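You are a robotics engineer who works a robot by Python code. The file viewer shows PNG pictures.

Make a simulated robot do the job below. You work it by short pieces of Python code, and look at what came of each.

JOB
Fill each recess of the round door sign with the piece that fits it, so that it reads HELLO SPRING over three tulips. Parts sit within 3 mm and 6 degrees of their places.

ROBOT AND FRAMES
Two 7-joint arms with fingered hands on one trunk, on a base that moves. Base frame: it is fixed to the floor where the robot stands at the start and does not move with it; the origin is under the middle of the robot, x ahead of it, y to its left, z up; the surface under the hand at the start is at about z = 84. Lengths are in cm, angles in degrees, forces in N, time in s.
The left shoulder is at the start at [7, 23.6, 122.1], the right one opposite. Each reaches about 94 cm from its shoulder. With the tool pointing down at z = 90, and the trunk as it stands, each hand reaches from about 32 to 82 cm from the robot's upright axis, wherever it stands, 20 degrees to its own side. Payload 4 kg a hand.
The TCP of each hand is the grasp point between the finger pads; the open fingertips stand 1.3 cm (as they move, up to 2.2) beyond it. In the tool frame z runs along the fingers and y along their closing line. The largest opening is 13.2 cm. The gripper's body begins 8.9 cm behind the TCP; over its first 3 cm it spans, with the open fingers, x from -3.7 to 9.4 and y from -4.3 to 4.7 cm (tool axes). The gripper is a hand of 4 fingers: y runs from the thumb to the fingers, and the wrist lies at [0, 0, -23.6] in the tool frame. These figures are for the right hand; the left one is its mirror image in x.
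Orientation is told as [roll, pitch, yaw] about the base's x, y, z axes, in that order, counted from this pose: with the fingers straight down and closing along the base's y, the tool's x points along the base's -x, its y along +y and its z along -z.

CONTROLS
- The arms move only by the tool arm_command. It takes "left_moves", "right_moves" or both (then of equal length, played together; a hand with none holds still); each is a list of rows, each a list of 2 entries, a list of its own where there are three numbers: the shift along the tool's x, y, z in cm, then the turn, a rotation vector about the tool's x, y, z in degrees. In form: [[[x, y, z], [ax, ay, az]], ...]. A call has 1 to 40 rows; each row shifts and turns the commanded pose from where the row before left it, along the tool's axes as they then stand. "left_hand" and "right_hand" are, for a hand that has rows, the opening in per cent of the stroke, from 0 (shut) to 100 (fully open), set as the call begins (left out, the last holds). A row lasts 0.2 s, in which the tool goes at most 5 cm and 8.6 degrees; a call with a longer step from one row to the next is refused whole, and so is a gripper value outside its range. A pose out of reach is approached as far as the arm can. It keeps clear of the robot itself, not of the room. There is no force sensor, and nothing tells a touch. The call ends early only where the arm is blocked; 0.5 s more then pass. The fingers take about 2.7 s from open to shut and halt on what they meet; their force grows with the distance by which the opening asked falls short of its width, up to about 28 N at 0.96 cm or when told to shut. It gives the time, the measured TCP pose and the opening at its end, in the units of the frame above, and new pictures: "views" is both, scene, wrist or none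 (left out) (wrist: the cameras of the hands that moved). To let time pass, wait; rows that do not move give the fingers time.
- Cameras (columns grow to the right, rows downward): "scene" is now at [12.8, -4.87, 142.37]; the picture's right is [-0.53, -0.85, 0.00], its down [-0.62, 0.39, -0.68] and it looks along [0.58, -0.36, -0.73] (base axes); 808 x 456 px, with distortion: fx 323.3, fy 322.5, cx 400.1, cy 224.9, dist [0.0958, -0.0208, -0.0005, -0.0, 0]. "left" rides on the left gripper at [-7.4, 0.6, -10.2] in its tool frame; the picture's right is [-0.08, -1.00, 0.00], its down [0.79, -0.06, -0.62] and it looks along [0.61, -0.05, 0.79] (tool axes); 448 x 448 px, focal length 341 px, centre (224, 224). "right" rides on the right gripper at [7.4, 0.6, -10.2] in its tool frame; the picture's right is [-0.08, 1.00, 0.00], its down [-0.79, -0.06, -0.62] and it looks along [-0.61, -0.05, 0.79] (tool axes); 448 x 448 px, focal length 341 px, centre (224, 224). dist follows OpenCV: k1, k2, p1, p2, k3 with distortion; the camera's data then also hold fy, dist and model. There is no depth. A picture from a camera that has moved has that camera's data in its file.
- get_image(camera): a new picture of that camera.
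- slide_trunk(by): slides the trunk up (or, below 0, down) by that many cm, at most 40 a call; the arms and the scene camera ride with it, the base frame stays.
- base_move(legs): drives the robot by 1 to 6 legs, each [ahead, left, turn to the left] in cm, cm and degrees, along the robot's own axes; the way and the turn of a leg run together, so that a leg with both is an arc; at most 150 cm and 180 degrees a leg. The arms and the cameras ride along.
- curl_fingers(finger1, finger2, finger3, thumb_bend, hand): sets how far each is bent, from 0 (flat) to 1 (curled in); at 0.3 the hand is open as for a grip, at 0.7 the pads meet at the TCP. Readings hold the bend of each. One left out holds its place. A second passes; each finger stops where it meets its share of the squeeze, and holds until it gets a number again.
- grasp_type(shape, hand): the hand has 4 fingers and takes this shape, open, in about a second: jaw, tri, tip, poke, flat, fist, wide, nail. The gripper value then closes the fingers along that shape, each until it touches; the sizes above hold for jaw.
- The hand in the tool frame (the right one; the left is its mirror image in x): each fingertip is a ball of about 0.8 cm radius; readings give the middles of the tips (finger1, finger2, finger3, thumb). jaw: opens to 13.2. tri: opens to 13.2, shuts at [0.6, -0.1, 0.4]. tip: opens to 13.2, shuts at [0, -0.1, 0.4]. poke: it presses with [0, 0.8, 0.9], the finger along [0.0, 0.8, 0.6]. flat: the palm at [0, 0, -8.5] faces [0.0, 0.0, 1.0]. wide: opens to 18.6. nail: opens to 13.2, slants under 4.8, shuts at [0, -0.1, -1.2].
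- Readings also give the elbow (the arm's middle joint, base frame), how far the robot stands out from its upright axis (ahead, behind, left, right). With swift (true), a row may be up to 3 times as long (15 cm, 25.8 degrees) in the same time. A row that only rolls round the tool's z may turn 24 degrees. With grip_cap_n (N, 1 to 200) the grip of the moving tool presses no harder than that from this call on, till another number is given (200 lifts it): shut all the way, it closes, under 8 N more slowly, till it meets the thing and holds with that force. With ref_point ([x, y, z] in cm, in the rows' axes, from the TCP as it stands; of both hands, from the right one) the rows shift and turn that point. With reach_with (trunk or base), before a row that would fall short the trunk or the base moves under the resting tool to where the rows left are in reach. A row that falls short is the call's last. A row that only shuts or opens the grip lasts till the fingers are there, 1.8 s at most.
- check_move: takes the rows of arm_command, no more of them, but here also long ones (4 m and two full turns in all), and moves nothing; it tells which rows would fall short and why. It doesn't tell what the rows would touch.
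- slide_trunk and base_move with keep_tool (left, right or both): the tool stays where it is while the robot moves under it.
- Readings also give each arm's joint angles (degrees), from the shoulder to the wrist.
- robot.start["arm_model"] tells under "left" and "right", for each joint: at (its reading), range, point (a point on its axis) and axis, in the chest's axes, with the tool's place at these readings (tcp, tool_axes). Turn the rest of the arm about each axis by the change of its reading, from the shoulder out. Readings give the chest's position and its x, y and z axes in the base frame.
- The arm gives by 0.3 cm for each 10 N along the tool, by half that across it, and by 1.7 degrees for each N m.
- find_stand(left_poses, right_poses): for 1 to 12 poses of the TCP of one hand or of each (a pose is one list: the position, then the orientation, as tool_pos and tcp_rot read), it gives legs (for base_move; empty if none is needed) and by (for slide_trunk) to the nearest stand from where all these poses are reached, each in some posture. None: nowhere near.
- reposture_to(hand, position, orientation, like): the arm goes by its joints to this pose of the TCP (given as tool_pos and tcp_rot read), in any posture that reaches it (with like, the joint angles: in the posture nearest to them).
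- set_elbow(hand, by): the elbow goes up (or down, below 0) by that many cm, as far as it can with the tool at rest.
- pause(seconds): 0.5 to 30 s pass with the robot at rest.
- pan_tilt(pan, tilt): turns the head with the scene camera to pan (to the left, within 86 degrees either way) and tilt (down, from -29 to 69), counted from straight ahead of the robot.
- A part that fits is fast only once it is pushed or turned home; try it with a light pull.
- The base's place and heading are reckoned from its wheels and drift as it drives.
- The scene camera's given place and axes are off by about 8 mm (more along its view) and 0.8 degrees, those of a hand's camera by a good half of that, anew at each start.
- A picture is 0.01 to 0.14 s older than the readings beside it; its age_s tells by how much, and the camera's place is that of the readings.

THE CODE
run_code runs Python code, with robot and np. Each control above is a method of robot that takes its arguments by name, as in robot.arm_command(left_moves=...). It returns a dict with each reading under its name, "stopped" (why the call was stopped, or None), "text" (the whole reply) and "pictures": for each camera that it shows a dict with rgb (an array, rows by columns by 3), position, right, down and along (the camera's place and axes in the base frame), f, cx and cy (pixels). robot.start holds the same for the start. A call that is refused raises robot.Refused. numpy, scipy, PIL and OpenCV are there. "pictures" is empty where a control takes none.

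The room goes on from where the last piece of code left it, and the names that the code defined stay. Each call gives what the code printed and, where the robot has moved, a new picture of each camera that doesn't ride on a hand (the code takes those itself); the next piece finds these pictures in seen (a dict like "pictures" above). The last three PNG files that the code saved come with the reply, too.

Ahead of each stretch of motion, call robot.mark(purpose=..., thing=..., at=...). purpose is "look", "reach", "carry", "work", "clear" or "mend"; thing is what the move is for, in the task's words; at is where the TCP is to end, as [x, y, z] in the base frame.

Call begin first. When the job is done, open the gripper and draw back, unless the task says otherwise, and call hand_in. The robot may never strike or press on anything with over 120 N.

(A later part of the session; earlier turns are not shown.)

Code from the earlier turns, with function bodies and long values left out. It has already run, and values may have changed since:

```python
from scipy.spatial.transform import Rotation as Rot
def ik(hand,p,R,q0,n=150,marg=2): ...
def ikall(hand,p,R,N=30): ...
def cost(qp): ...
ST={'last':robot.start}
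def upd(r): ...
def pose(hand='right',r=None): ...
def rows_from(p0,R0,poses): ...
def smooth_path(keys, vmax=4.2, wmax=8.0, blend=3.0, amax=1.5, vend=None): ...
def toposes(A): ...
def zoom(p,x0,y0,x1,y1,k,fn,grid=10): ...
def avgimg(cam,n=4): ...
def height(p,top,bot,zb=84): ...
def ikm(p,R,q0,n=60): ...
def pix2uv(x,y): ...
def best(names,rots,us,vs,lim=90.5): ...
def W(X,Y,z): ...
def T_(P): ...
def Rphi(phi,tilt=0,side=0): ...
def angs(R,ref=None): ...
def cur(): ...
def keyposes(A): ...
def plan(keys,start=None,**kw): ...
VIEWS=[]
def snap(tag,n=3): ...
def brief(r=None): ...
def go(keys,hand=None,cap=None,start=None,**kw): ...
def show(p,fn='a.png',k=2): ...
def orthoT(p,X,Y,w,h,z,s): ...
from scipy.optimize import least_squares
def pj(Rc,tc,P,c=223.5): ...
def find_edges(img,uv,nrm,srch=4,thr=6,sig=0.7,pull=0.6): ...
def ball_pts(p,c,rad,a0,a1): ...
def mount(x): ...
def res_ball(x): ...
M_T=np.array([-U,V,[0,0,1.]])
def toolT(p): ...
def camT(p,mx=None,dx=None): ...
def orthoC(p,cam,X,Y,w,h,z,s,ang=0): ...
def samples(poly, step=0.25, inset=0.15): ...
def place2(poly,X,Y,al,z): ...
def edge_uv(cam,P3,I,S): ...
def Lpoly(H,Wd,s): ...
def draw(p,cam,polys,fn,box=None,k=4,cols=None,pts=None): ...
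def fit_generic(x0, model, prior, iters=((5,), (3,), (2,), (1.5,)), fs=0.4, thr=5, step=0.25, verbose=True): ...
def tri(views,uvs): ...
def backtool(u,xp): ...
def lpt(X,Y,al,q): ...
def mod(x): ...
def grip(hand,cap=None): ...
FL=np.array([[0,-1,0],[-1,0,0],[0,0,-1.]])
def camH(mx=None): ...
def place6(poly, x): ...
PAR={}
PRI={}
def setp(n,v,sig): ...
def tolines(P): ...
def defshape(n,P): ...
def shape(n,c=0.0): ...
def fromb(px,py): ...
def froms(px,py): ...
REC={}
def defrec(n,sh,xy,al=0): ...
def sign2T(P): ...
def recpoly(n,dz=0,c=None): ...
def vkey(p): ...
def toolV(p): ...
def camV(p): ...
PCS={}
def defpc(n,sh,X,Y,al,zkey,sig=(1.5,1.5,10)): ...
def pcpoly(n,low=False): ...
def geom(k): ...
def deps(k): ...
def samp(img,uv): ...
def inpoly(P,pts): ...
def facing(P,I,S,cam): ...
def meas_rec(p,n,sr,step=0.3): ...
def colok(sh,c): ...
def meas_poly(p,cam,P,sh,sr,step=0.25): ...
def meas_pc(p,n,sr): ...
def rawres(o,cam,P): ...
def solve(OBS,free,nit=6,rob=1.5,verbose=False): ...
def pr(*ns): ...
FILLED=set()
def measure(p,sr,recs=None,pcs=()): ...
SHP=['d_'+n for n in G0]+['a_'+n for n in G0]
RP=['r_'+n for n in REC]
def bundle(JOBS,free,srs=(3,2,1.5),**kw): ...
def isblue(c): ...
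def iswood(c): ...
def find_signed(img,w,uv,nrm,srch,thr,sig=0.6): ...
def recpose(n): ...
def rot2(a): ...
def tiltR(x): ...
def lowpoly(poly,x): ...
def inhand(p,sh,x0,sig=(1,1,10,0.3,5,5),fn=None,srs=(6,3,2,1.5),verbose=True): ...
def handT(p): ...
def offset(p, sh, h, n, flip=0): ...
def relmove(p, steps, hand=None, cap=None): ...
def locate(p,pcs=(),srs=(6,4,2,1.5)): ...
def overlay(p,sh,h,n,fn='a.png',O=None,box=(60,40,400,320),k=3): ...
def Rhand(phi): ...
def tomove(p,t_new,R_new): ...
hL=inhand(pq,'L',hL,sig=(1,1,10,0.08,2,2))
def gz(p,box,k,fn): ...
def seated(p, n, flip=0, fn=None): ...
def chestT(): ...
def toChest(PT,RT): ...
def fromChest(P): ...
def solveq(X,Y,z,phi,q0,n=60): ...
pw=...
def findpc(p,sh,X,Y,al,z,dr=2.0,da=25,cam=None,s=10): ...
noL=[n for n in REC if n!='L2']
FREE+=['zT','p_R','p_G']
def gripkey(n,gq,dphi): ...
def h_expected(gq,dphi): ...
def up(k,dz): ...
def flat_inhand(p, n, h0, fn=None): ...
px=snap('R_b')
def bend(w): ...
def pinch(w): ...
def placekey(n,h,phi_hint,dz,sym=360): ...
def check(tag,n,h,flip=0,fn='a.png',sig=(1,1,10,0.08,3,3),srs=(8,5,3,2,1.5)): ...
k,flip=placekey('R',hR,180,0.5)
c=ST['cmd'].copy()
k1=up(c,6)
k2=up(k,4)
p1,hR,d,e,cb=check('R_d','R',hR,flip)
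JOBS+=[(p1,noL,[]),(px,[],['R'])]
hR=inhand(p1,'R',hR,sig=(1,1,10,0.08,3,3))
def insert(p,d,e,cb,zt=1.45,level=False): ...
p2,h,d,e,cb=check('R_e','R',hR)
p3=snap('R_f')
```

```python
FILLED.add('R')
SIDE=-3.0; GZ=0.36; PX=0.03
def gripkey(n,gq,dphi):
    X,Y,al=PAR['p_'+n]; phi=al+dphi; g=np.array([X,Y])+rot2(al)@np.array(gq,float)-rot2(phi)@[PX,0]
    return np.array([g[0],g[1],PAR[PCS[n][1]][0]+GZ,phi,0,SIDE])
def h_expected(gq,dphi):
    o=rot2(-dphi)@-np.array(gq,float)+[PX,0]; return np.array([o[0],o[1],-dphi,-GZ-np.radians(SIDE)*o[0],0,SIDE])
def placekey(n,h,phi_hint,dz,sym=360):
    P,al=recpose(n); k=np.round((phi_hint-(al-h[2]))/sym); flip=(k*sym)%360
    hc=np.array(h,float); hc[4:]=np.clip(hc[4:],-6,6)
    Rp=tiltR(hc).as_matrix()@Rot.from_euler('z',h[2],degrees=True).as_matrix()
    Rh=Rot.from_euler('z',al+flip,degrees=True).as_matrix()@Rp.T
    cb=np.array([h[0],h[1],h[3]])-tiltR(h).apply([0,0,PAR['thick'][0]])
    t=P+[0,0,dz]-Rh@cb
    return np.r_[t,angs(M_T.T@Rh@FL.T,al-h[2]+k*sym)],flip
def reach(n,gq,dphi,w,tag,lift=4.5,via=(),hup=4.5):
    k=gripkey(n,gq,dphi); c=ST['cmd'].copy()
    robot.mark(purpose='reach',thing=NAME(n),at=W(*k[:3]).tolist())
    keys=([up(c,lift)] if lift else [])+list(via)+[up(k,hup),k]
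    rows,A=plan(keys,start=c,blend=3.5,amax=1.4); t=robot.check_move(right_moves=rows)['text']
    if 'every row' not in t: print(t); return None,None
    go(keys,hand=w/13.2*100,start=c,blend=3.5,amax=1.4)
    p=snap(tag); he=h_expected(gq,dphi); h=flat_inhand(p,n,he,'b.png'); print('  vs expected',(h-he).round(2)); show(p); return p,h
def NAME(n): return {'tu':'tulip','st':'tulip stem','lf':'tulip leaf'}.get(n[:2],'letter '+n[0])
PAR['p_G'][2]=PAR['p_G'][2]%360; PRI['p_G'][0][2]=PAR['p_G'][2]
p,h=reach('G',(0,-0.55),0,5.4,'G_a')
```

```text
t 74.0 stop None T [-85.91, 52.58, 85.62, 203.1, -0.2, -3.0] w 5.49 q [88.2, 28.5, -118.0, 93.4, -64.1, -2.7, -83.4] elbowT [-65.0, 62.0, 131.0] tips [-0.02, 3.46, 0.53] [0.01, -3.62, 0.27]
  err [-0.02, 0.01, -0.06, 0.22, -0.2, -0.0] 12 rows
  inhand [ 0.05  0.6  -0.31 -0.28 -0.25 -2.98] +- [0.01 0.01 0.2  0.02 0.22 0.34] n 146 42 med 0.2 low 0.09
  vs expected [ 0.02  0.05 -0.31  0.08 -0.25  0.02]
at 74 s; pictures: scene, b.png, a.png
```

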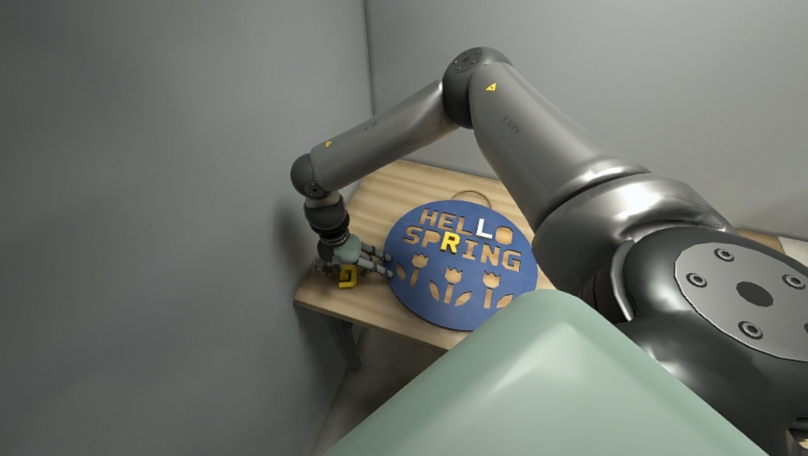

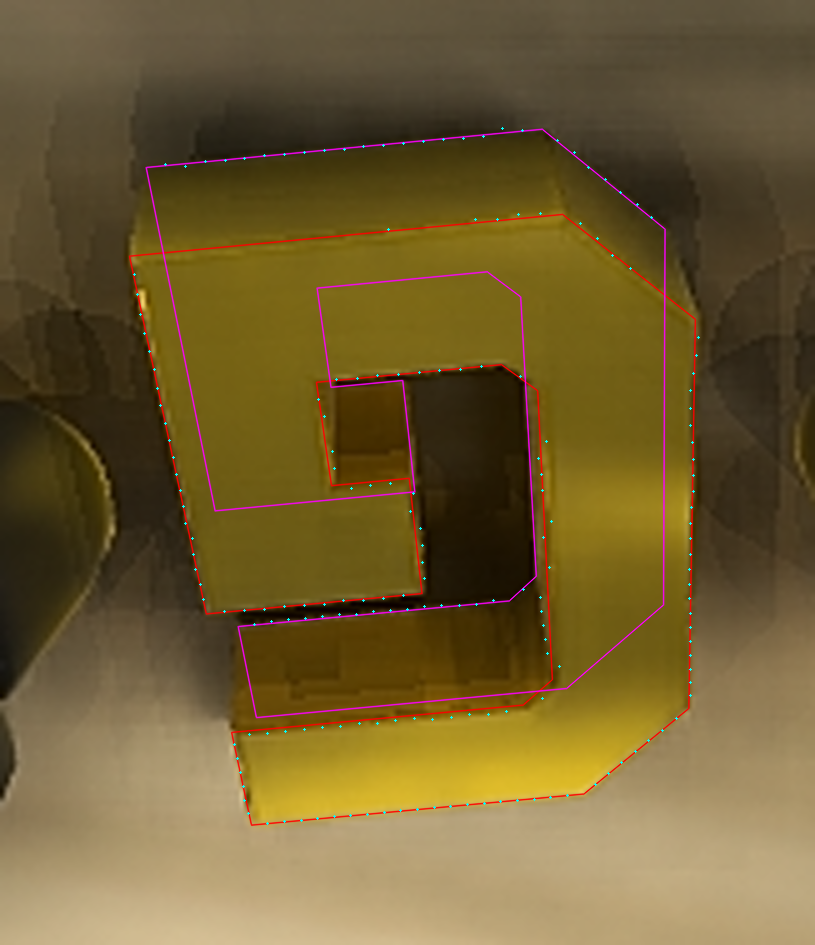

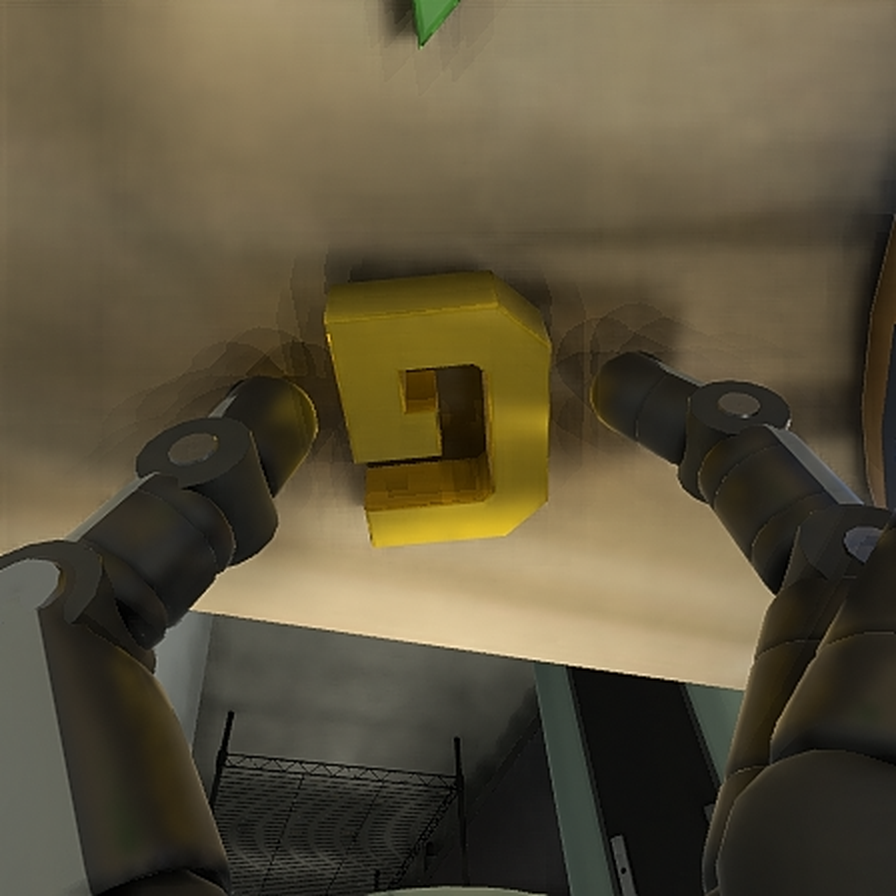

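```python
def carry(n,rec,h,w,phi_hint,sym=360,via=(),hov=0.5,lift=6,tag=None,sq=0.7):
    tag=tag or n
    pinch(w-sq); p=snap(tag+'_c'); h=inhand(p,REC[rec],h,sig=(1,1,10,0.1,2,2),fn='b.png',srs=(10,6,3,2,1.5))
    return carry2(n,rec,h,phi_hint,sym,via,hov,lift,tag)
def carry2(n,rec,h,phi_hint,sym=360,via=(),hov=0.5,lift=6,tag=None):
    k,flip=placekey(rec,h,phi_hint,hov,sym); print('place',k.round(2),flip)
    robot.mark(purpose='carry',thing=NAME(n),at=W(*k[:3]).tolist())
    c=ST['cmd'].copy(); keys=[up(c,lift)]+list(via)+[up(k,4.5),k]
    rows,A=plan(keys,start=c,blend=4,amax=1.2); t=robot.check_move(right_moves=rows)['text']
    if 'every row' not in t: print(t); CUR.update(n=n,rec=rec,h=h); return
    go(keys,start=c,blend=4,amax=1.2)
    p,h,d,e,cb=check((tag or n)+'_d',rec,h,flip)
    CUR.update(n=n,rec=rec,flip=flip,p=p,h=h,d=d,e=e,cb=cb)
CUR={}
JOBS+=[(p,[],['G'])]
carry('G','G',h,3.96,1.4)
```

```text
pinch t 75.4 [0.0, 0.59, 0.0, 0.61] gap 3.41 [-0.04  2.61  0.62] [ 0.05 -2.56  0.47]
  inhand [-0.1   0.59 -0.25 -0.34 -0.33 -2.94] +- [0.01 0.02 0.21 0.02 0.25 0.45] n 144 42 med 0.29 low 0.03
place [-49.07  68.98  87.64   1.6   -0.33  -2.94] 0.0
t 82.6 stop None T [-49.2, 69.04, 87.73, 1.7, -0.4, -2.8] w 11.76 q [82.6, 99.1, -112.5, 113.4, -59.0, -9.5, 64.2] elbowT [-25.0, 59.0, 133.0] tips [-0.04, 2.61, 0.62] [0.05, -2.56, 0.47]
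  err [-0.14, 0.05, 0.09, 0.1, -0.07, 0.14] 31 rows
  n 220 med 0.08 in.7 1.0
   v_G_d [ 0.1    0.029 -0.043  0.051 -0.003  0.003] +- [0.006 0.007 0.016 0.066 0.077 0.035]
  inhand [-0.1   0.6  -0.23 -0.37 -0.28 -3.08] +- [0.01 0.02 0.22 0.02 0.27 0.5 ] n 144 37 med 0.27 low -0.11
  OFFSET [-0.052  0.183  0.459] rot [ 0.19 -0.2   0.05] tcp over sign 2.24 idle [0.0, 0.0]
at 83 s; pictures: scene, b.png, a.png
```

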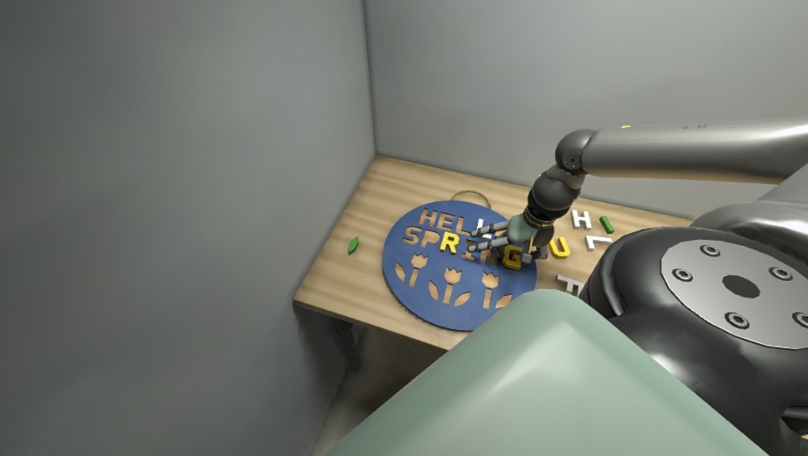

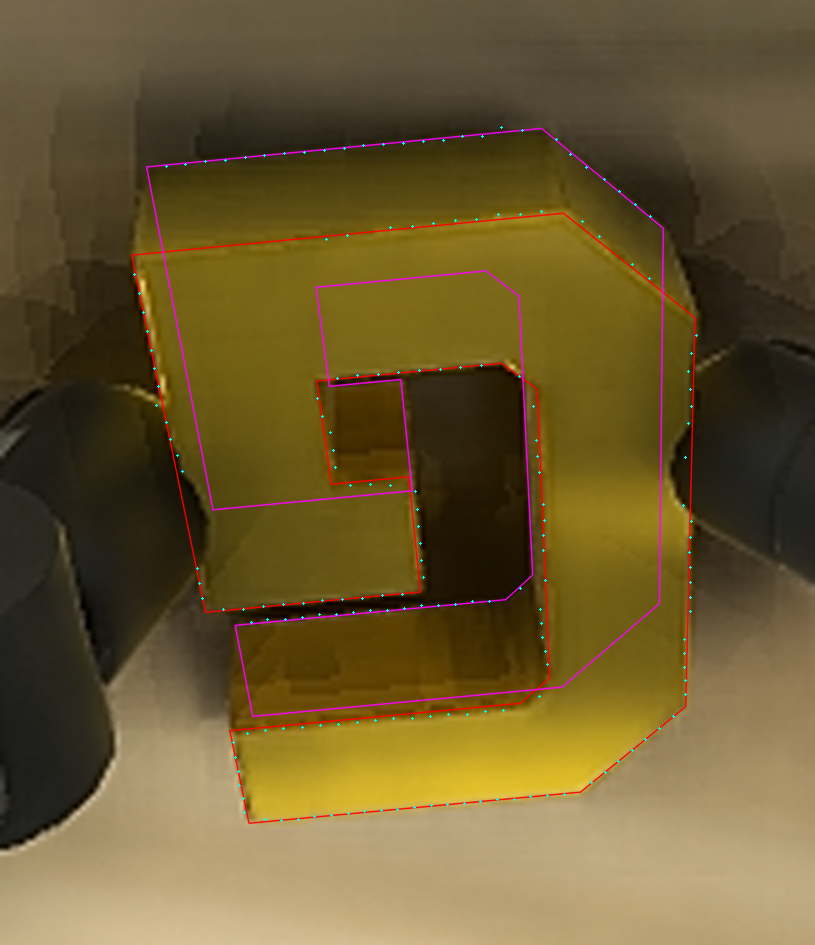

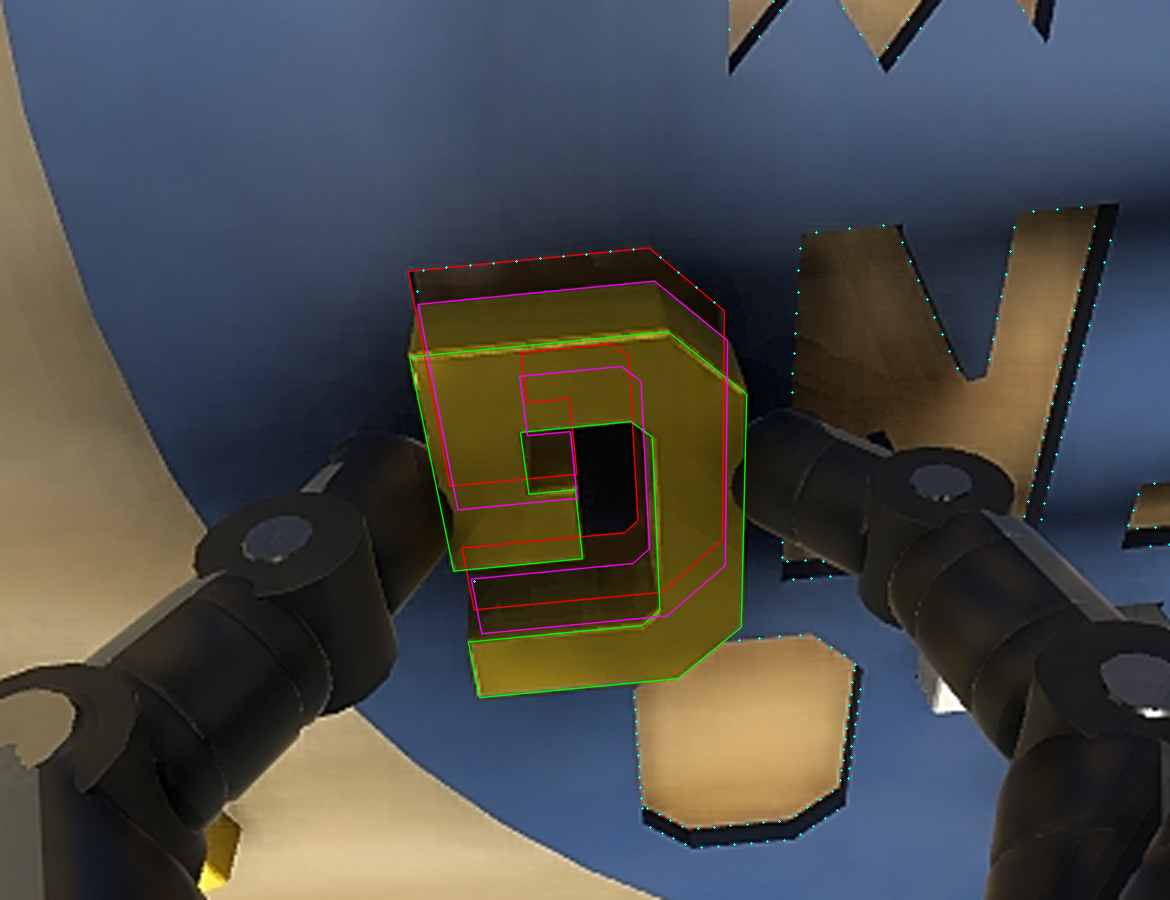

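```python
def ins(zt=1.5,tag=None,level=False):
    C=CUR; t0=handT(C['p'])[1]; d0=C['d'].copy()
    insert(C['p'],C['d'],C['e'],C['cb'],zt,level)
    p,h,d,e,cb=check((tag or C['n'])+'_e%d'%len(VIEWS),C['rec'],C['h'],C['flip'])
    print('  hand moved',(handT(p)[1]-t0).round(3),'asked',(-d0[:2]).round(3),'in-hand change',(h-C['h']).round(2))
    CUR.update(p=p,h=h,d=d,e=e,cb=cb)
def release(w):
    C=CUR; robot.mark(purpose='clear',thing=NAME(C['n']),at=W(*ST['cmd'][:3]).tolist())
    pinch(w); p=snap(C['n']+'_f%d'%len(VIEWS)); O=locate(p); print('  hand moved',(handT(p)[1]-handT(C['p'])[1]).round(3))
    x=seated(p,C['rec'],C['flip'],fn='b.png'); show(p); CUR['pf']=p
    ok=abs(x[3])<0.16 and np.hypot(x[4],x[5])<2 and np.hypot(x[0],x[1])<0.2
    if ok: FILLED.add(C['rec'])
    print('  SEATED' if ok else '  NOT SEATED'); return ok
ins()
```

```text
t 83.7 stop None T [-49.04, 68.93, 87.04, 1.7, -0.4, -2.8] w 11.82 q [81.9, 98.6, -113.2, 113.1, -57.8, -9.8, 64.2] elbowT [-25.0, 60.0, 132.0] tips [-0.01, 2.71, 0.59] [-0.05, -2.69, 0.4]
  err [-0.03, 0.13, 0.14, 0.1, -0.07, 0.14]
  n 201 med 0.09 in.7 1.0
   v_G_e31 [ 0.063 -0.011  0.031  0.03  -0.018 -0.015] +- [0.006 0.008 0.017 0.074 0.086 0.039]
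  inhand [-0.14  0.63 -0.19 -0.34  0.85 -3.4 ] +- [0.01 0.02 0.22 0.02 0.25 0.47] n 156 42 med 0.26 low -0.29
  OFFSET [ 0.035 -0.03  -0.077] rot [ 1.32 -0.65  0.09] tcp over sign 1.67 idle [0.0, 0.0]
  hand moved [ 0.112 -0.261 -0.565] asked [ 0.052 -0.183] in-hand change [-0.04  0.02  0.04  0.03  1.13 -0.31]
at 84 s; pictures: scene, a.png
```

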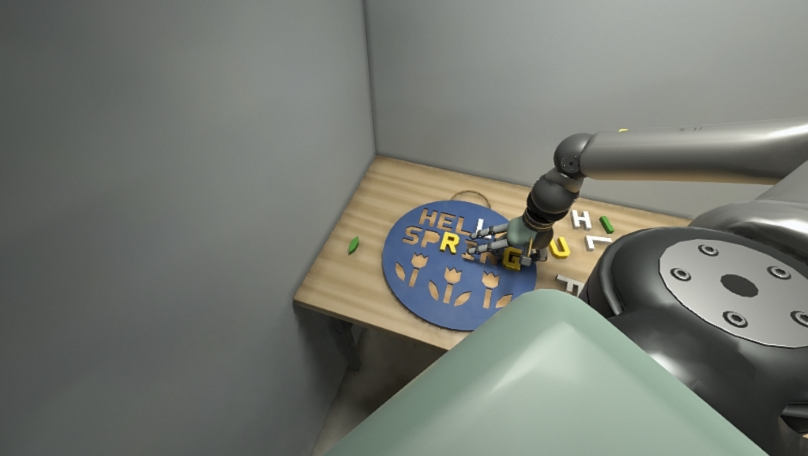

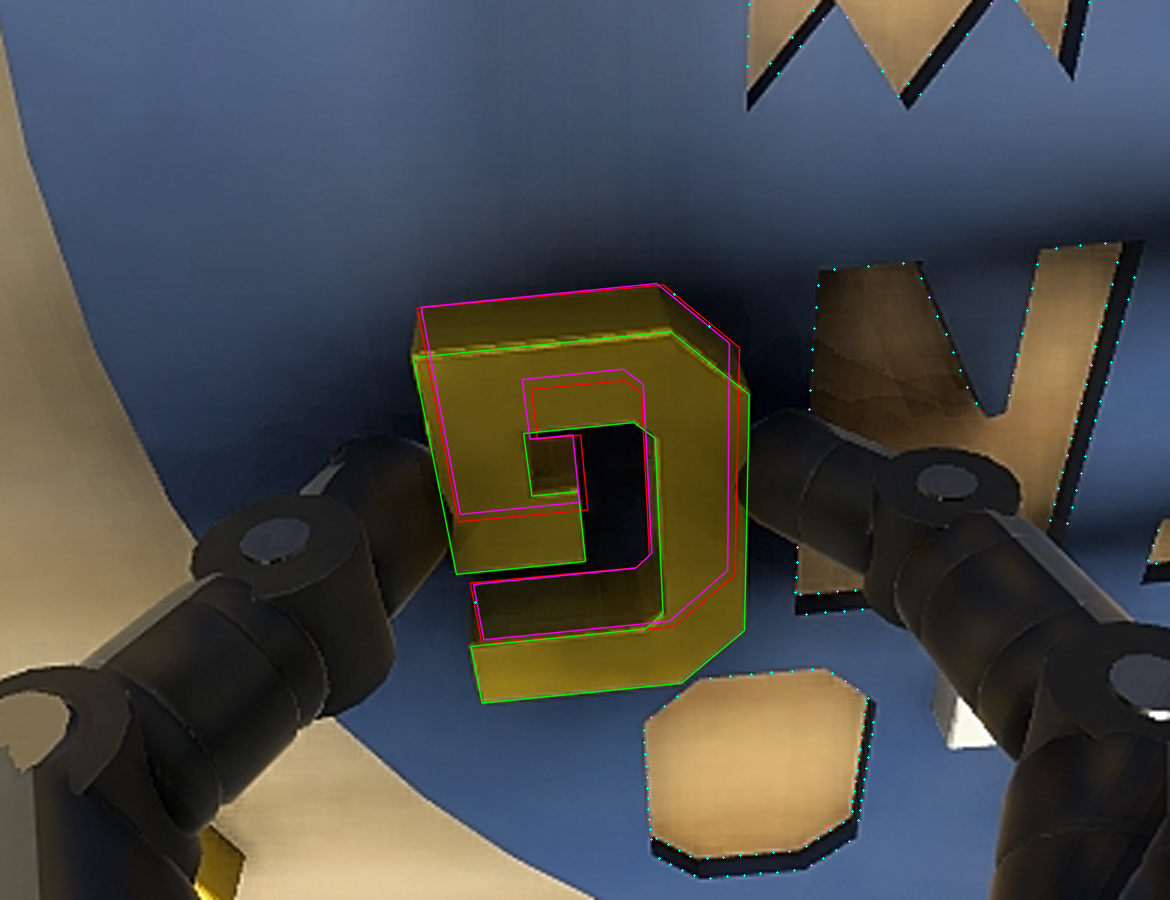

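```python
ok=release(3.96+0.5)
```

```text
pinch t 84.6 [0.0, 0.56, 0.0, 0.49] gap 5.83 [-0.04  3.16  0.59] [-0.01 -4.43  0.32]
  n 191 med 0.09 in.7 0.99
   v_G_f32 [-0.047 -0.017 -0.058 -0.011 -0.01  -0.008] +- [0.006 0.008 0.017 0.074 0.087 0.039]
  hand moved [-0.08  -0.041 -0.005]
  seated G dX,dY,dal,dz,rx,ry [ 0.05 -0.04  0.38  0.04  0.09 -0.38] +- [0.01 0.02 0.21 0.03 0.28 0.48] n 169 of 169 med 0.21
  SEATED
at 85 s; pictures: scene, b.png, a.png
```

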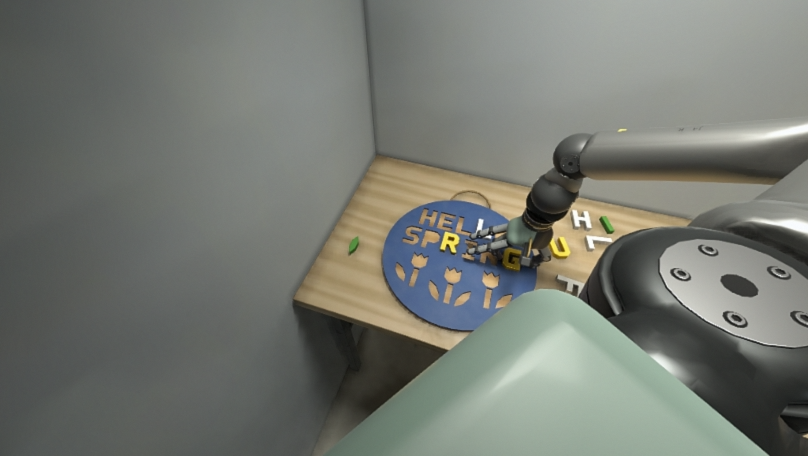

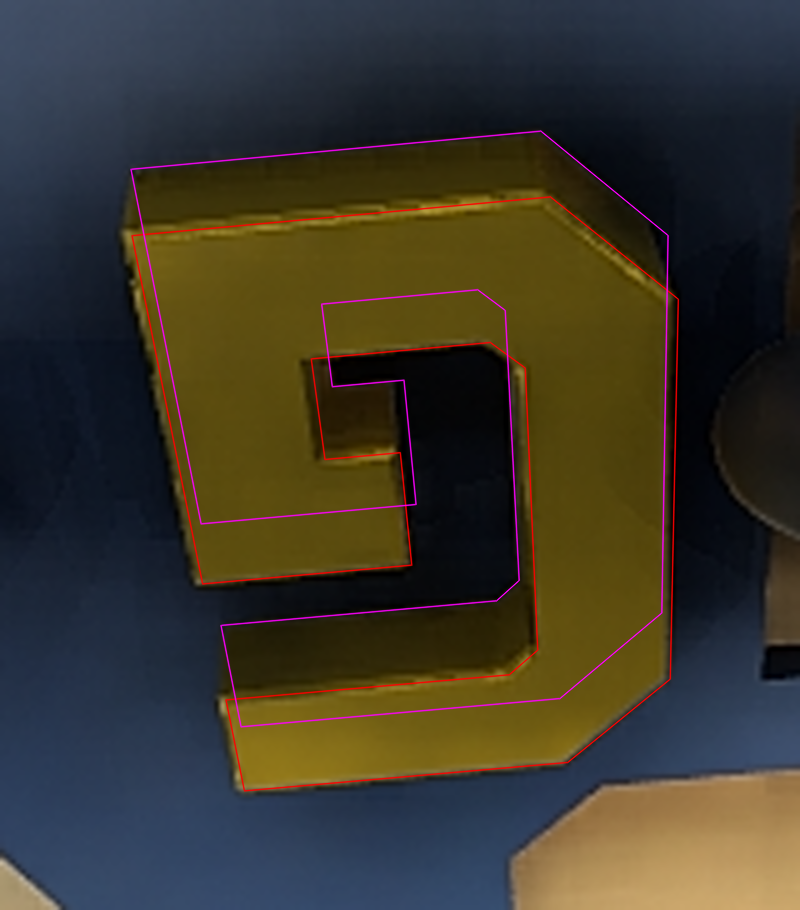

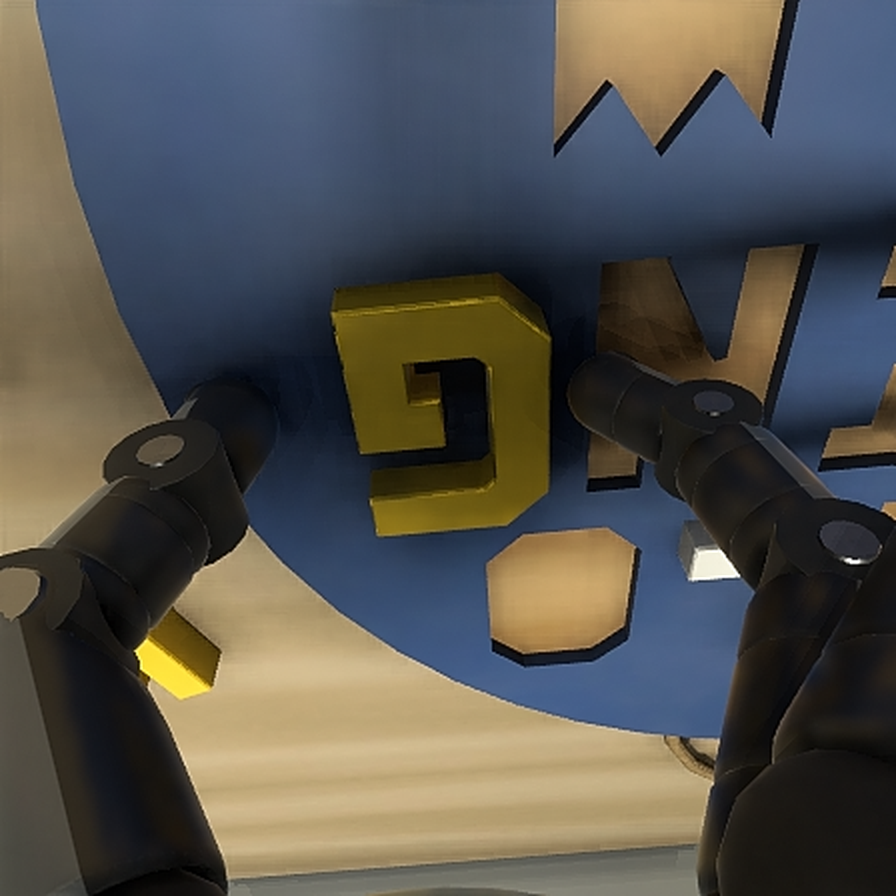

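```python
def V_(tag): return [p for p in VIEWS if p['tag']==tag][-1]
pGa=V_('G_a')
b=findpc(pw,'leaf',-88.1,61.1,4,85.32,dr=1,da=8); print(b); defpc('lf4','leaf',-88.1,61.1,4,'zT')
bundle([(pGa,[],['G'])],[],srs=(6,4,2))
for j in JOBS:
    if j[0] is pw or j[0] is pGa: j[2].append('lf4')
JOBS+=[(p3,[n for n in REC if n not in('L2','R')],[]),(V_('G_d'),[n for n in REC if n not in('L2','R')],[])]
FREE+=['p_lf4']
for sr in (8,5,3): solve(measure(pw,sr,[],['lf4'])+measure(pGa,sr*2,[],['lf4']),['p_lf4'])
O=bundle(JOBS,FREE+SHP+RP,srs=(3,2,1.5)); pr('sign','mx','zT','p_lf4','r_F1','r_F2','r_F3','r_F4'); print(shape('leaf').round(2),shape('stem').round(2),shape('tulip').round(2))
draw(pw,camV(pw),[pcpoly('lf4'),pcpoly('lf4',True)],'a.png',k=8)
draw(p3,camV(p3),[recpoly(n) for n in REC if len(n)==2 and n[0]!='L'],'b.png',box=[70,270,380,400],k=4,pts=np.concatenate([o['m'] for o in O if o['p'] is p3]))
draw(pGa,camV(pGa),[pcpoly('lf4'),pcpoly('lf4',True)],'o.png',box=[180,0,260,40],k=8)
```

```text
(np.float32(0.23508248), -88.0, 62.1, np.float64(2.0))
  n 93 med 0.21 in.7 0.77
  n 4477 med 0.07 in.7 0.99
   sign [-61.883  66.161   1.335  85.384] +- [0.078 0.081 0.117 0.061]
   mx [ 0.361  0.024 -0.318  0.39   0.251 -0.332] +- [0.029 0.028 0.047 0.063 0.084 0.094]
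   zT [85.352] +- [0.072]
   p_lf4 [-88.254  61.085   0.706] +- [0.104 0.166 1.734]
   r_F1 [-12.34   -8.59   35.051] +- [0.128 0.138 1.744]
   r_F2 [ -3.343 -10.993  31.955] +- [0.123 0.14  1.713]
   r_F3 [  3.321 -11.001 -32.171] +- [0.128 0.143 1.737]
   r_F4 [ 12.297  -8.664 -33.525] +- [0.2   0.262 5.424]
[[-0.01 -2.66]
 [ 0.83 -0.97]
 [ 0.83  1.22]
 [-0.01  2.9 ]
 [-0.85  1.23]
 [-0.83 -0.96]] [[-0.59 -2.47]
 [ 0.58 -2.47]
 [ 0.58  2.49]
 [-0.59  2.49]] [[-0.79 -2.01]
 [ 0.79 -2.01]
 [ 1.78 -1.03]
 [ 1.79  1.94]
 [ 0.9   0.95]
 [-0.    2.14]
 [-0.91  0.95]
 [-1.78  1.93]
 [-1.79 -1.03]]
at 85 s; pictures: a.png, b.png, o.png
```

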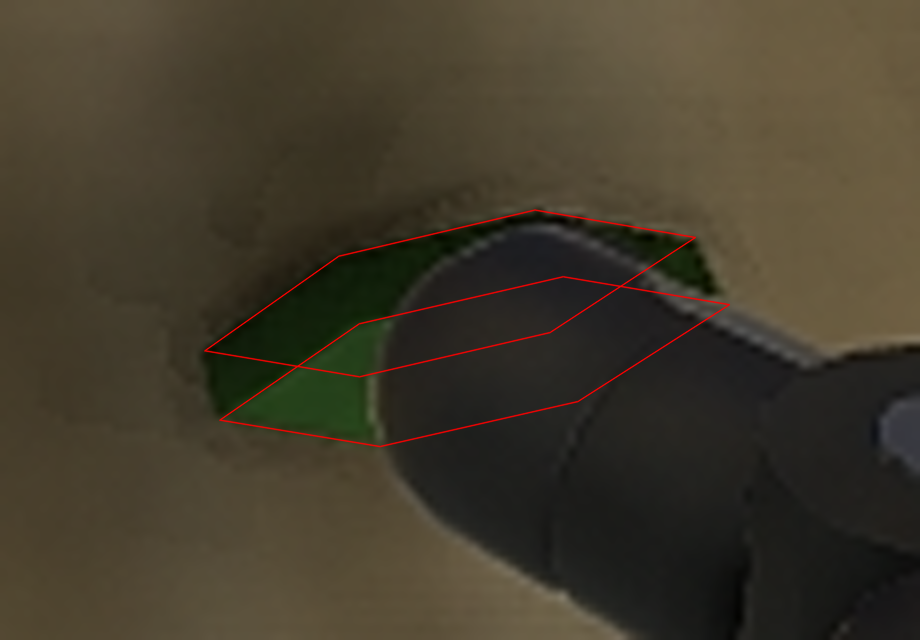

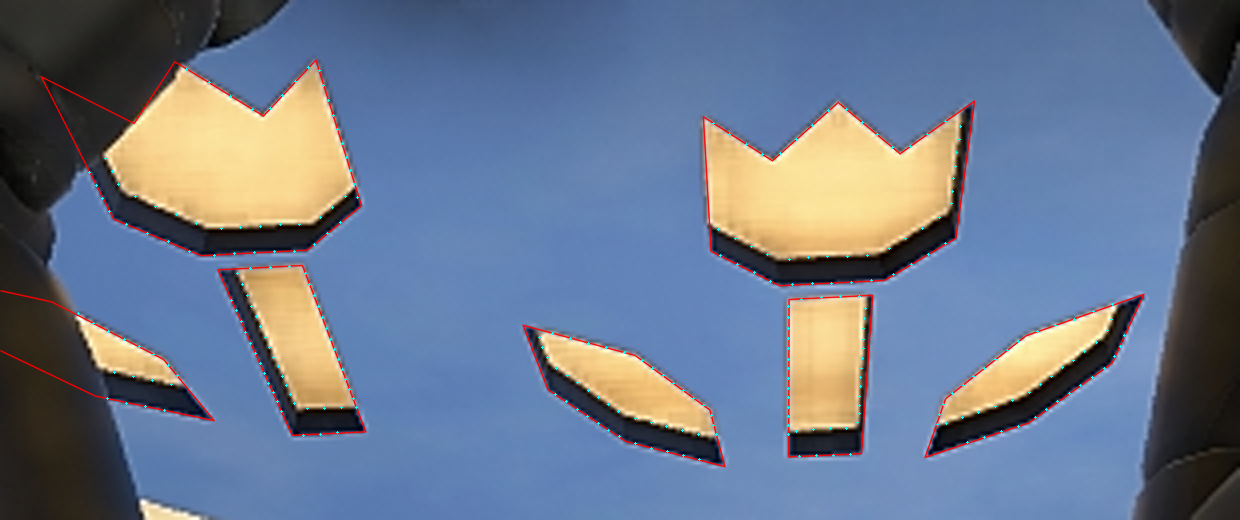

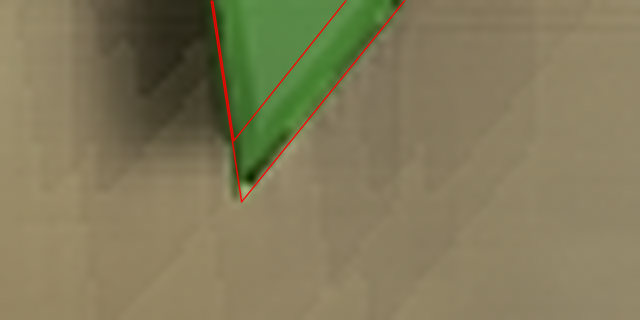

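```python
SIDE=-2.0; GZ=0.46; ZB=0.05
def gripkey(n,gq,dphi):
    X,Y,al=PAR['p_'+n]; phi=al+dphi; g=np.array([X,Y])+rot2(al)@np.array(gq,float)-rot2(phi)@[PX,0]
    return np.array([g[0],g[1],PAR[PCS[n][1]][0]+GZ+ZB,phi,0,SIDE])
p,h=reach('lf4',(0,0.12),180,3.1,'lf4_a',via=[[-82,62,92,170,0,-2]])
```

```text
t 91.4 stop None T [-88.21, 61.37, 85.81, 180.8, 0.1, -2.0] w 3.19 q [86.3, 29.6, -116.5, 76.4, -63.6, 3.5, -77.5] elbowT [-65.0, 63.0, 130.0] tips [-0.02, 2.34, 0.47] [0.04, -2.58, 0.32]
  err [0.02, 0.17, -0.05, 0.09, 0.1, -0.0] 28 rows
  inhand [  -0.05    0.25 -180.48   -0.44   -0.13   -2.17] +- [0.01 0.03 0.24 0.05 0.48 0.42] n 52 21 med 0.19 low -0.06
  vs expected [-0.08  0.13 -0.48  0.02 -0.13 -0.17]
at 91 s; pictures: scene, b.png, a.png
```

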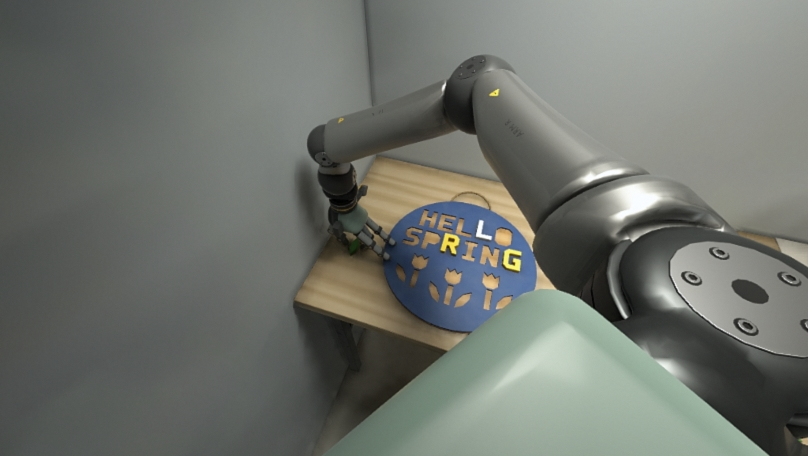

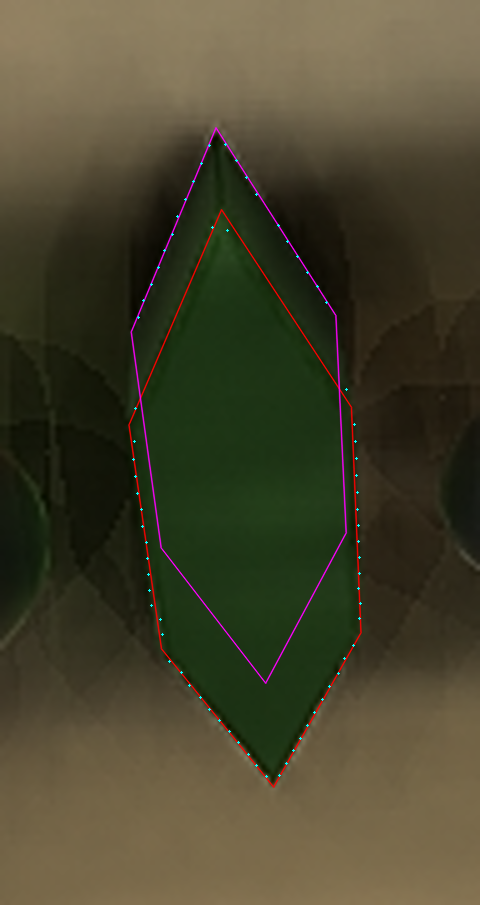

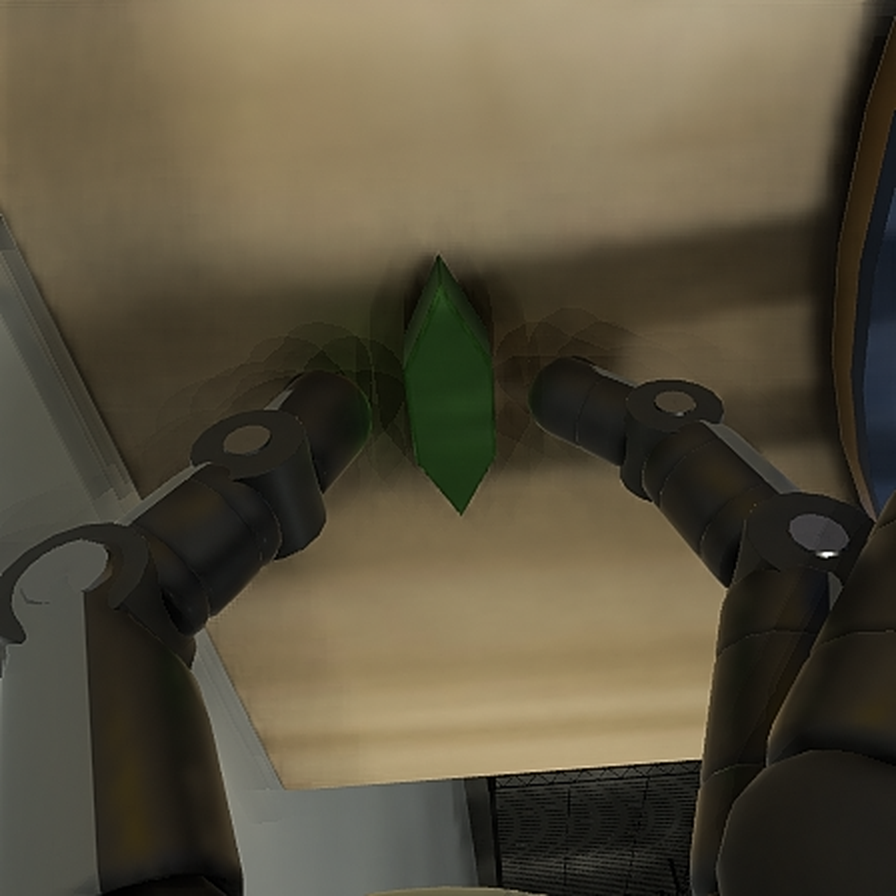

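```python
carry('lf4','F1',h,1.67,216,lift=5)
```

```text
pinch t 92.7 [0.0, 0.66, 0.0, 0.68] gap 1.03 [0.02 1.35 0.59] [-0.01 -1.44  0.4 ]
  inhand [  -0.04    0.05 -179.22   -0.4     1.17   -1.44] +- [0.01 0.06 0.29 0.07 1.22 1.21] n 44 11 med 0.15 low 0.07
place [-74.08  57.29  87.7  215.62   1.17  -1.44] 0.0
t 94.9 stop None T [-74.03, 57.36, 87.78, 215.7, 1.3, -1.5] w 10.66 q [93.7, 50.0, -124.3, 112.9, -61.0, -11.0, -101.0] elbowT [-53.0, 67.0, 134.0] tips [0.02, 1.49, 0.56] [-0.01, -1.44, 0.4]
  err [0.05, 0.07, 0.08, 0.08, 0.13, -0.06] 10 rows
  n 131 med 0.07 in.7 1.0
   v_lf4_d [-0.075 -0.018  0.008 -0.022  0.004  0.012] +- [0.009 0.009 0.019 0.099 0.082 0.055]
  inhand [  -0.03   -0.08 -178.57   -0.37    3.9    -0.8 ] +- [0.01 0.06 0.38 0.07 1.53 1.52] n 45 10 med 0.29 low -0.03
  OFFSET [-0.079  0.122  0.545] rot [-1.81 -2.13  0.68] tcp over sign 2.33 idle [0.0, 0.0]
at 95 s; pictures: scene, b.png, a.png
```

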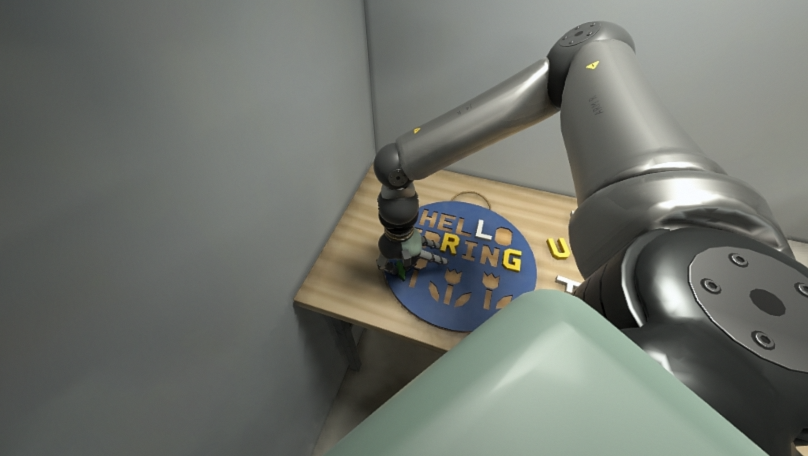

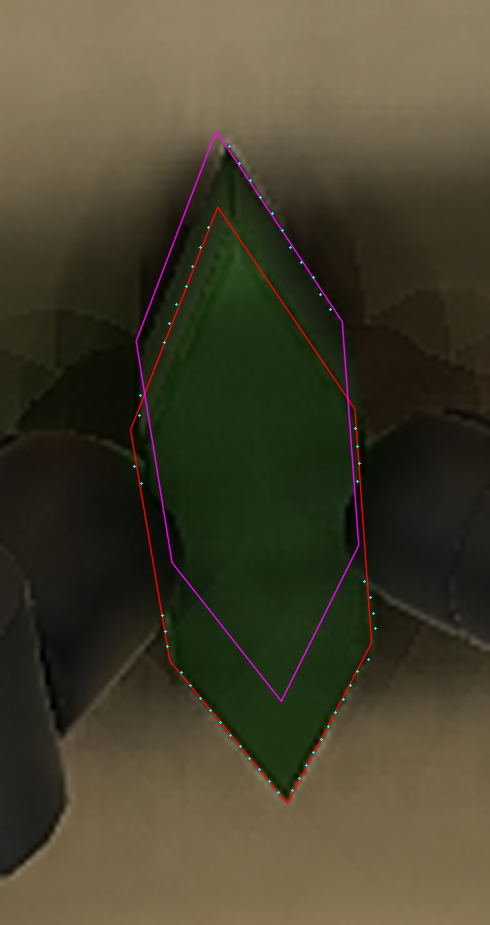

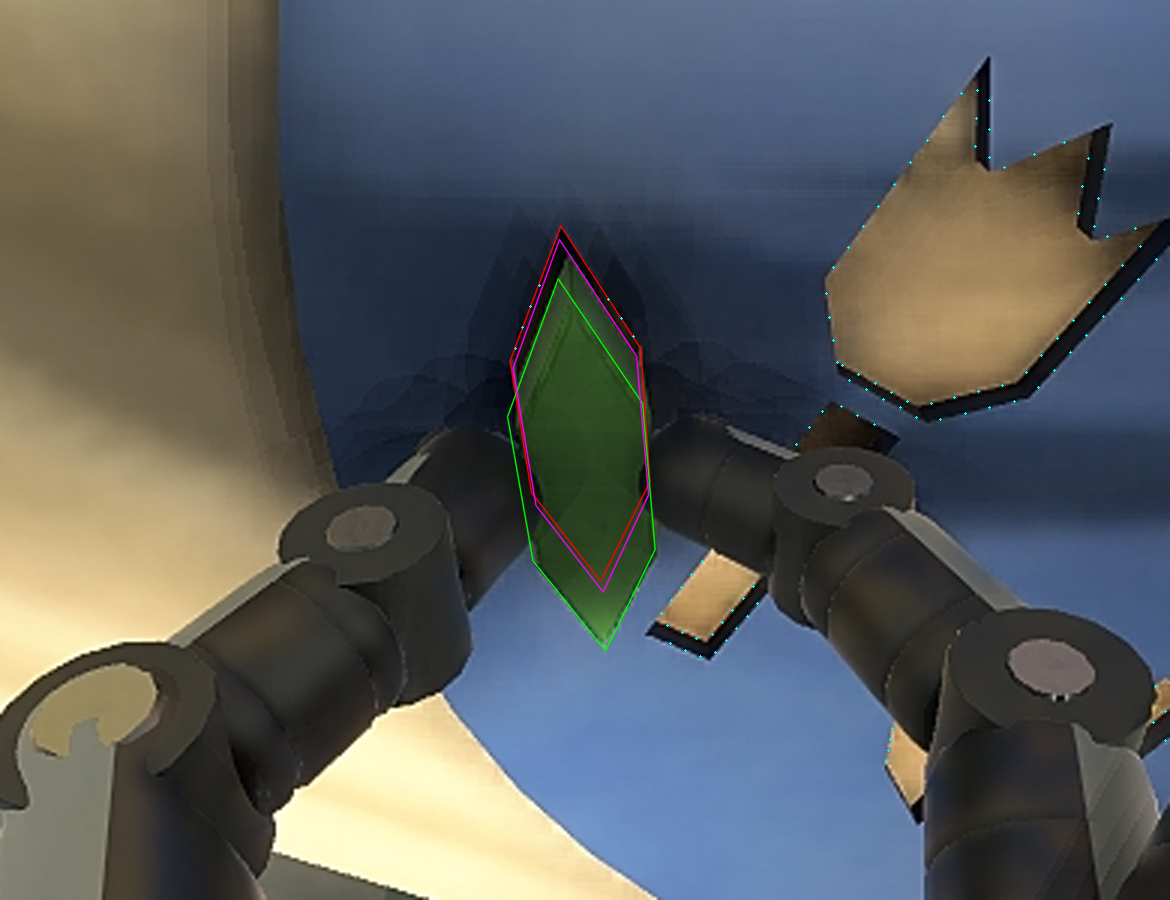

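```python
def colok2(sh,c):
    R,G,B=c.T
    if sh in('L','H','E','O'): return (B>0.66*R)&(B<1.3*R)&(G>25)
    if sh=='tulip': return (R>1.25*G)&(B>0.75*G)&(R>20)
    if sh in('stem','leaf'): return (G>1.08*R)&(G>1.15*B)&(G>10)
    return (B<0.5*R)&(G>0.6*R)&(R>22)
def inhand1(p,sh,x0,xs,sig,srs):
    x=np.array(xs,float); cam=camH(PAR['mx']); poly=shape(sh); T=PAR['thick'][0]; img=p['f32']
    for sr in srs:
        P=place6(poly,x); I,S,m,nr=meas_poly(p,cam,P,sh,sr,0.15)
        X,fc=facing(P,I,S,cam); keep=(fc<0.05)|(sr<=1.5)
        o=dict(I=I[keep],S=S[keep],m=m[keep],n=nr[keep],sd=np.where(fc>0.03,1.0,0.5)[keep])
        Pl=lowpoly(poly,x); I,S=samples(Pl,0.15,0.15); X,fc=facing(Pl,I,S,cam); uv,nr=edge_uv(cam,Pl,I,S)
        Xr=X+(cam[1]-X)*(T/(cam[1][2]-X[:,2]))[:,None]
        m,ok,g=find_edges(img,uv,nr,sr,2.5)
        ci=samp(img,m+1.7*nr);co=samp(img,m-1.7*nr)
        ok&=(fc>0.09)&(inpoly(P,Xr)<-0.08)&(inpoly(P,(Xr+X)/2)<0)&colok2(sh,ci)&~(colok2(sh,co)&(co.sum(1)>0.7*ci.sum(1)))
        o2=dict(I=I[ok],S=S[ok],m=m[ok],n=nr[ok],sd=np.full(ok.sum(),0.6))
        def res(x):
            e=np.r_[rawres(o,cam,place6(poly,x))/o['sd'],rawres(o2,cam,lowpoly(poly,x))/o2['sd']]
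            return np.r_[np.sign(e)*np.sqrt(np.log1p(e*e))*0.6,(x-x0)/np.array(sig)]
        sol=least_squares(res,x,x_scale='jac',max_nfev=30); x=sol.x
    e=rawres(o,cam,place6(poly,x)); e2=rawres(o2,cam,lowpoly(poly,x))
    sc=np.exp(-(e[o['sd']<0.7]/0.6)**2).sum()+1.5*np.exp(-(e2/0.7)**2).sum()+0.3*np.exp(-(e[o['sd']>0.7])**2).sum()-0.5*(((x-x0)/np.array(sig))**2).sum()
    return sc,x,np.sqrt(np.diag(np.linalg.inv(sol.jac.T@sol.jac))),o,o2,e,e2
def inhand(p,sh,x0,sig=(1,1,10,0.3,5,5),fn=None,srs=(6,3,2,1.5),verbose=True):
    vkey(p); x0=np.array(x0,float)
    outs=[inhand1(p,sh,x0,x0+np.r_[dx,dy,0,0,0,0],sig,ss) for dx,dy,ss in ((0,0,srs),(0,0,(3,2,1.5)),(0.15,0,(4,3,2,1.5)),(-0.15,0,(4,3,2,1.5)),(0,0.2,(4,3,2,1.5)),(0,-0.2,(4,3,2,1.5)))]
    sc,x,sd,o,o2,e,e2=max(outs,key=lambda t:t[0]); cam=camH(PAR['mx']); poly=shape(sh)
    if verbose: print('  inhand',x.round(2),'+-',sd.round(2),'n',len(e),len(e2),'med',np.median(np.abs(e)).round(2),'low',np.median(e2).round(2) if len(e2) else None,'scores',[int(t[0]) for t in outs])
    if fn: draw(p,cam,[place6(poly,x),lowpoly(poly,x)],fn,k=5,pts=np.r_[o['m'],o2['m']],cols=[(255,0,0),(255,0,255)])
    return x
ha=inhand(V_('lf4_a'),'leaf',h,sig=(1,1,10,0.4,0.5,0.5))
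hc=inhand(V_('lf4_c'),'leaf',ha,sig=(1,1,10,0.1,2,2),fn='a.png')
hd=inhand(CUR['p'],'leaf',hc,sig=(1,1,10,0.08,3,3),fn='b.png')
def recheck(h):
    C=CUR; d,e,cb=offset(C['p'],REC[C['rec']],h,C['rec'],C['flip']); CUR.update(h=h,d=d,e=e,cb=cb); print('  OFFSET',d.round(3),'rot',e.round(2))
recheck(hd)
for t,sh,hh in (('G_d','G',[-0.1,.6,-.23,-.37,-.28,-3.08]),('R_d','R',hR),('L2_o','L',hL)): inhand(V_(t),sh,hh,sig=(1,1,10,0.08,3,3))
```

```text
inhand [  -0.05    0.25 -180.52   -0.43   -0.25   -2.3 ] +- [0.01 0.03 0.24 0.05 0.48 0.42] n 52 21 med 0.22 low -0.07 scores [69, 69, 69, 69, 69, 69]
  inhand [  -0.04    0.22 -179.88   -0.49   -1.03   -0.42] +- [0.01 0.03 0.33 0.06 1.21 0.91] n 39 22 med 0.23 low -0.0 scores [55, 55, 56, 55, 55, 55]
  inhand [  -0.05    0.18 -179.87   -0.5    -0.37   -0.26] +- [0.01 0.03 0.36 0.05 1.42 0.93] n 40 22 med 0.22 low -0.01 scores [60, 61, 61, 58, 60, 61]
  OFFSET [0.042 0.027 0.412] rot [ 1.99 -0.08 -0.57]
  inhand [-0.11  0.6  -0.26 -0.36 -0.32 -3.1 ] +- [0.01 0.02 0.23 0.02 0.29 0.5 ] n 139 26 med 0.26 low -0.07 scores [115, 115, 115, 115, 115, 115]
  inhand [  -0.16    0.68 -180.28   -0.22   -0.2    -1.85] +- [0.01 0.02 0.17 0.02 0.39 0.47] n 91 35 med 0.21 low -0.02 scores [110, 110, 110, 110, 110, 110]
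  inhand [ 1.44  0.21 -0.81 -0.27  0.89 -3.2 ] +- [0.01 0.02 0.19 0.03 0.36 0.77] n 111 24 med 0.24 low -0.06 scores [106, 106, 106, 106, 106, 106]
at 95 s; pictures: a.png, b.png
```

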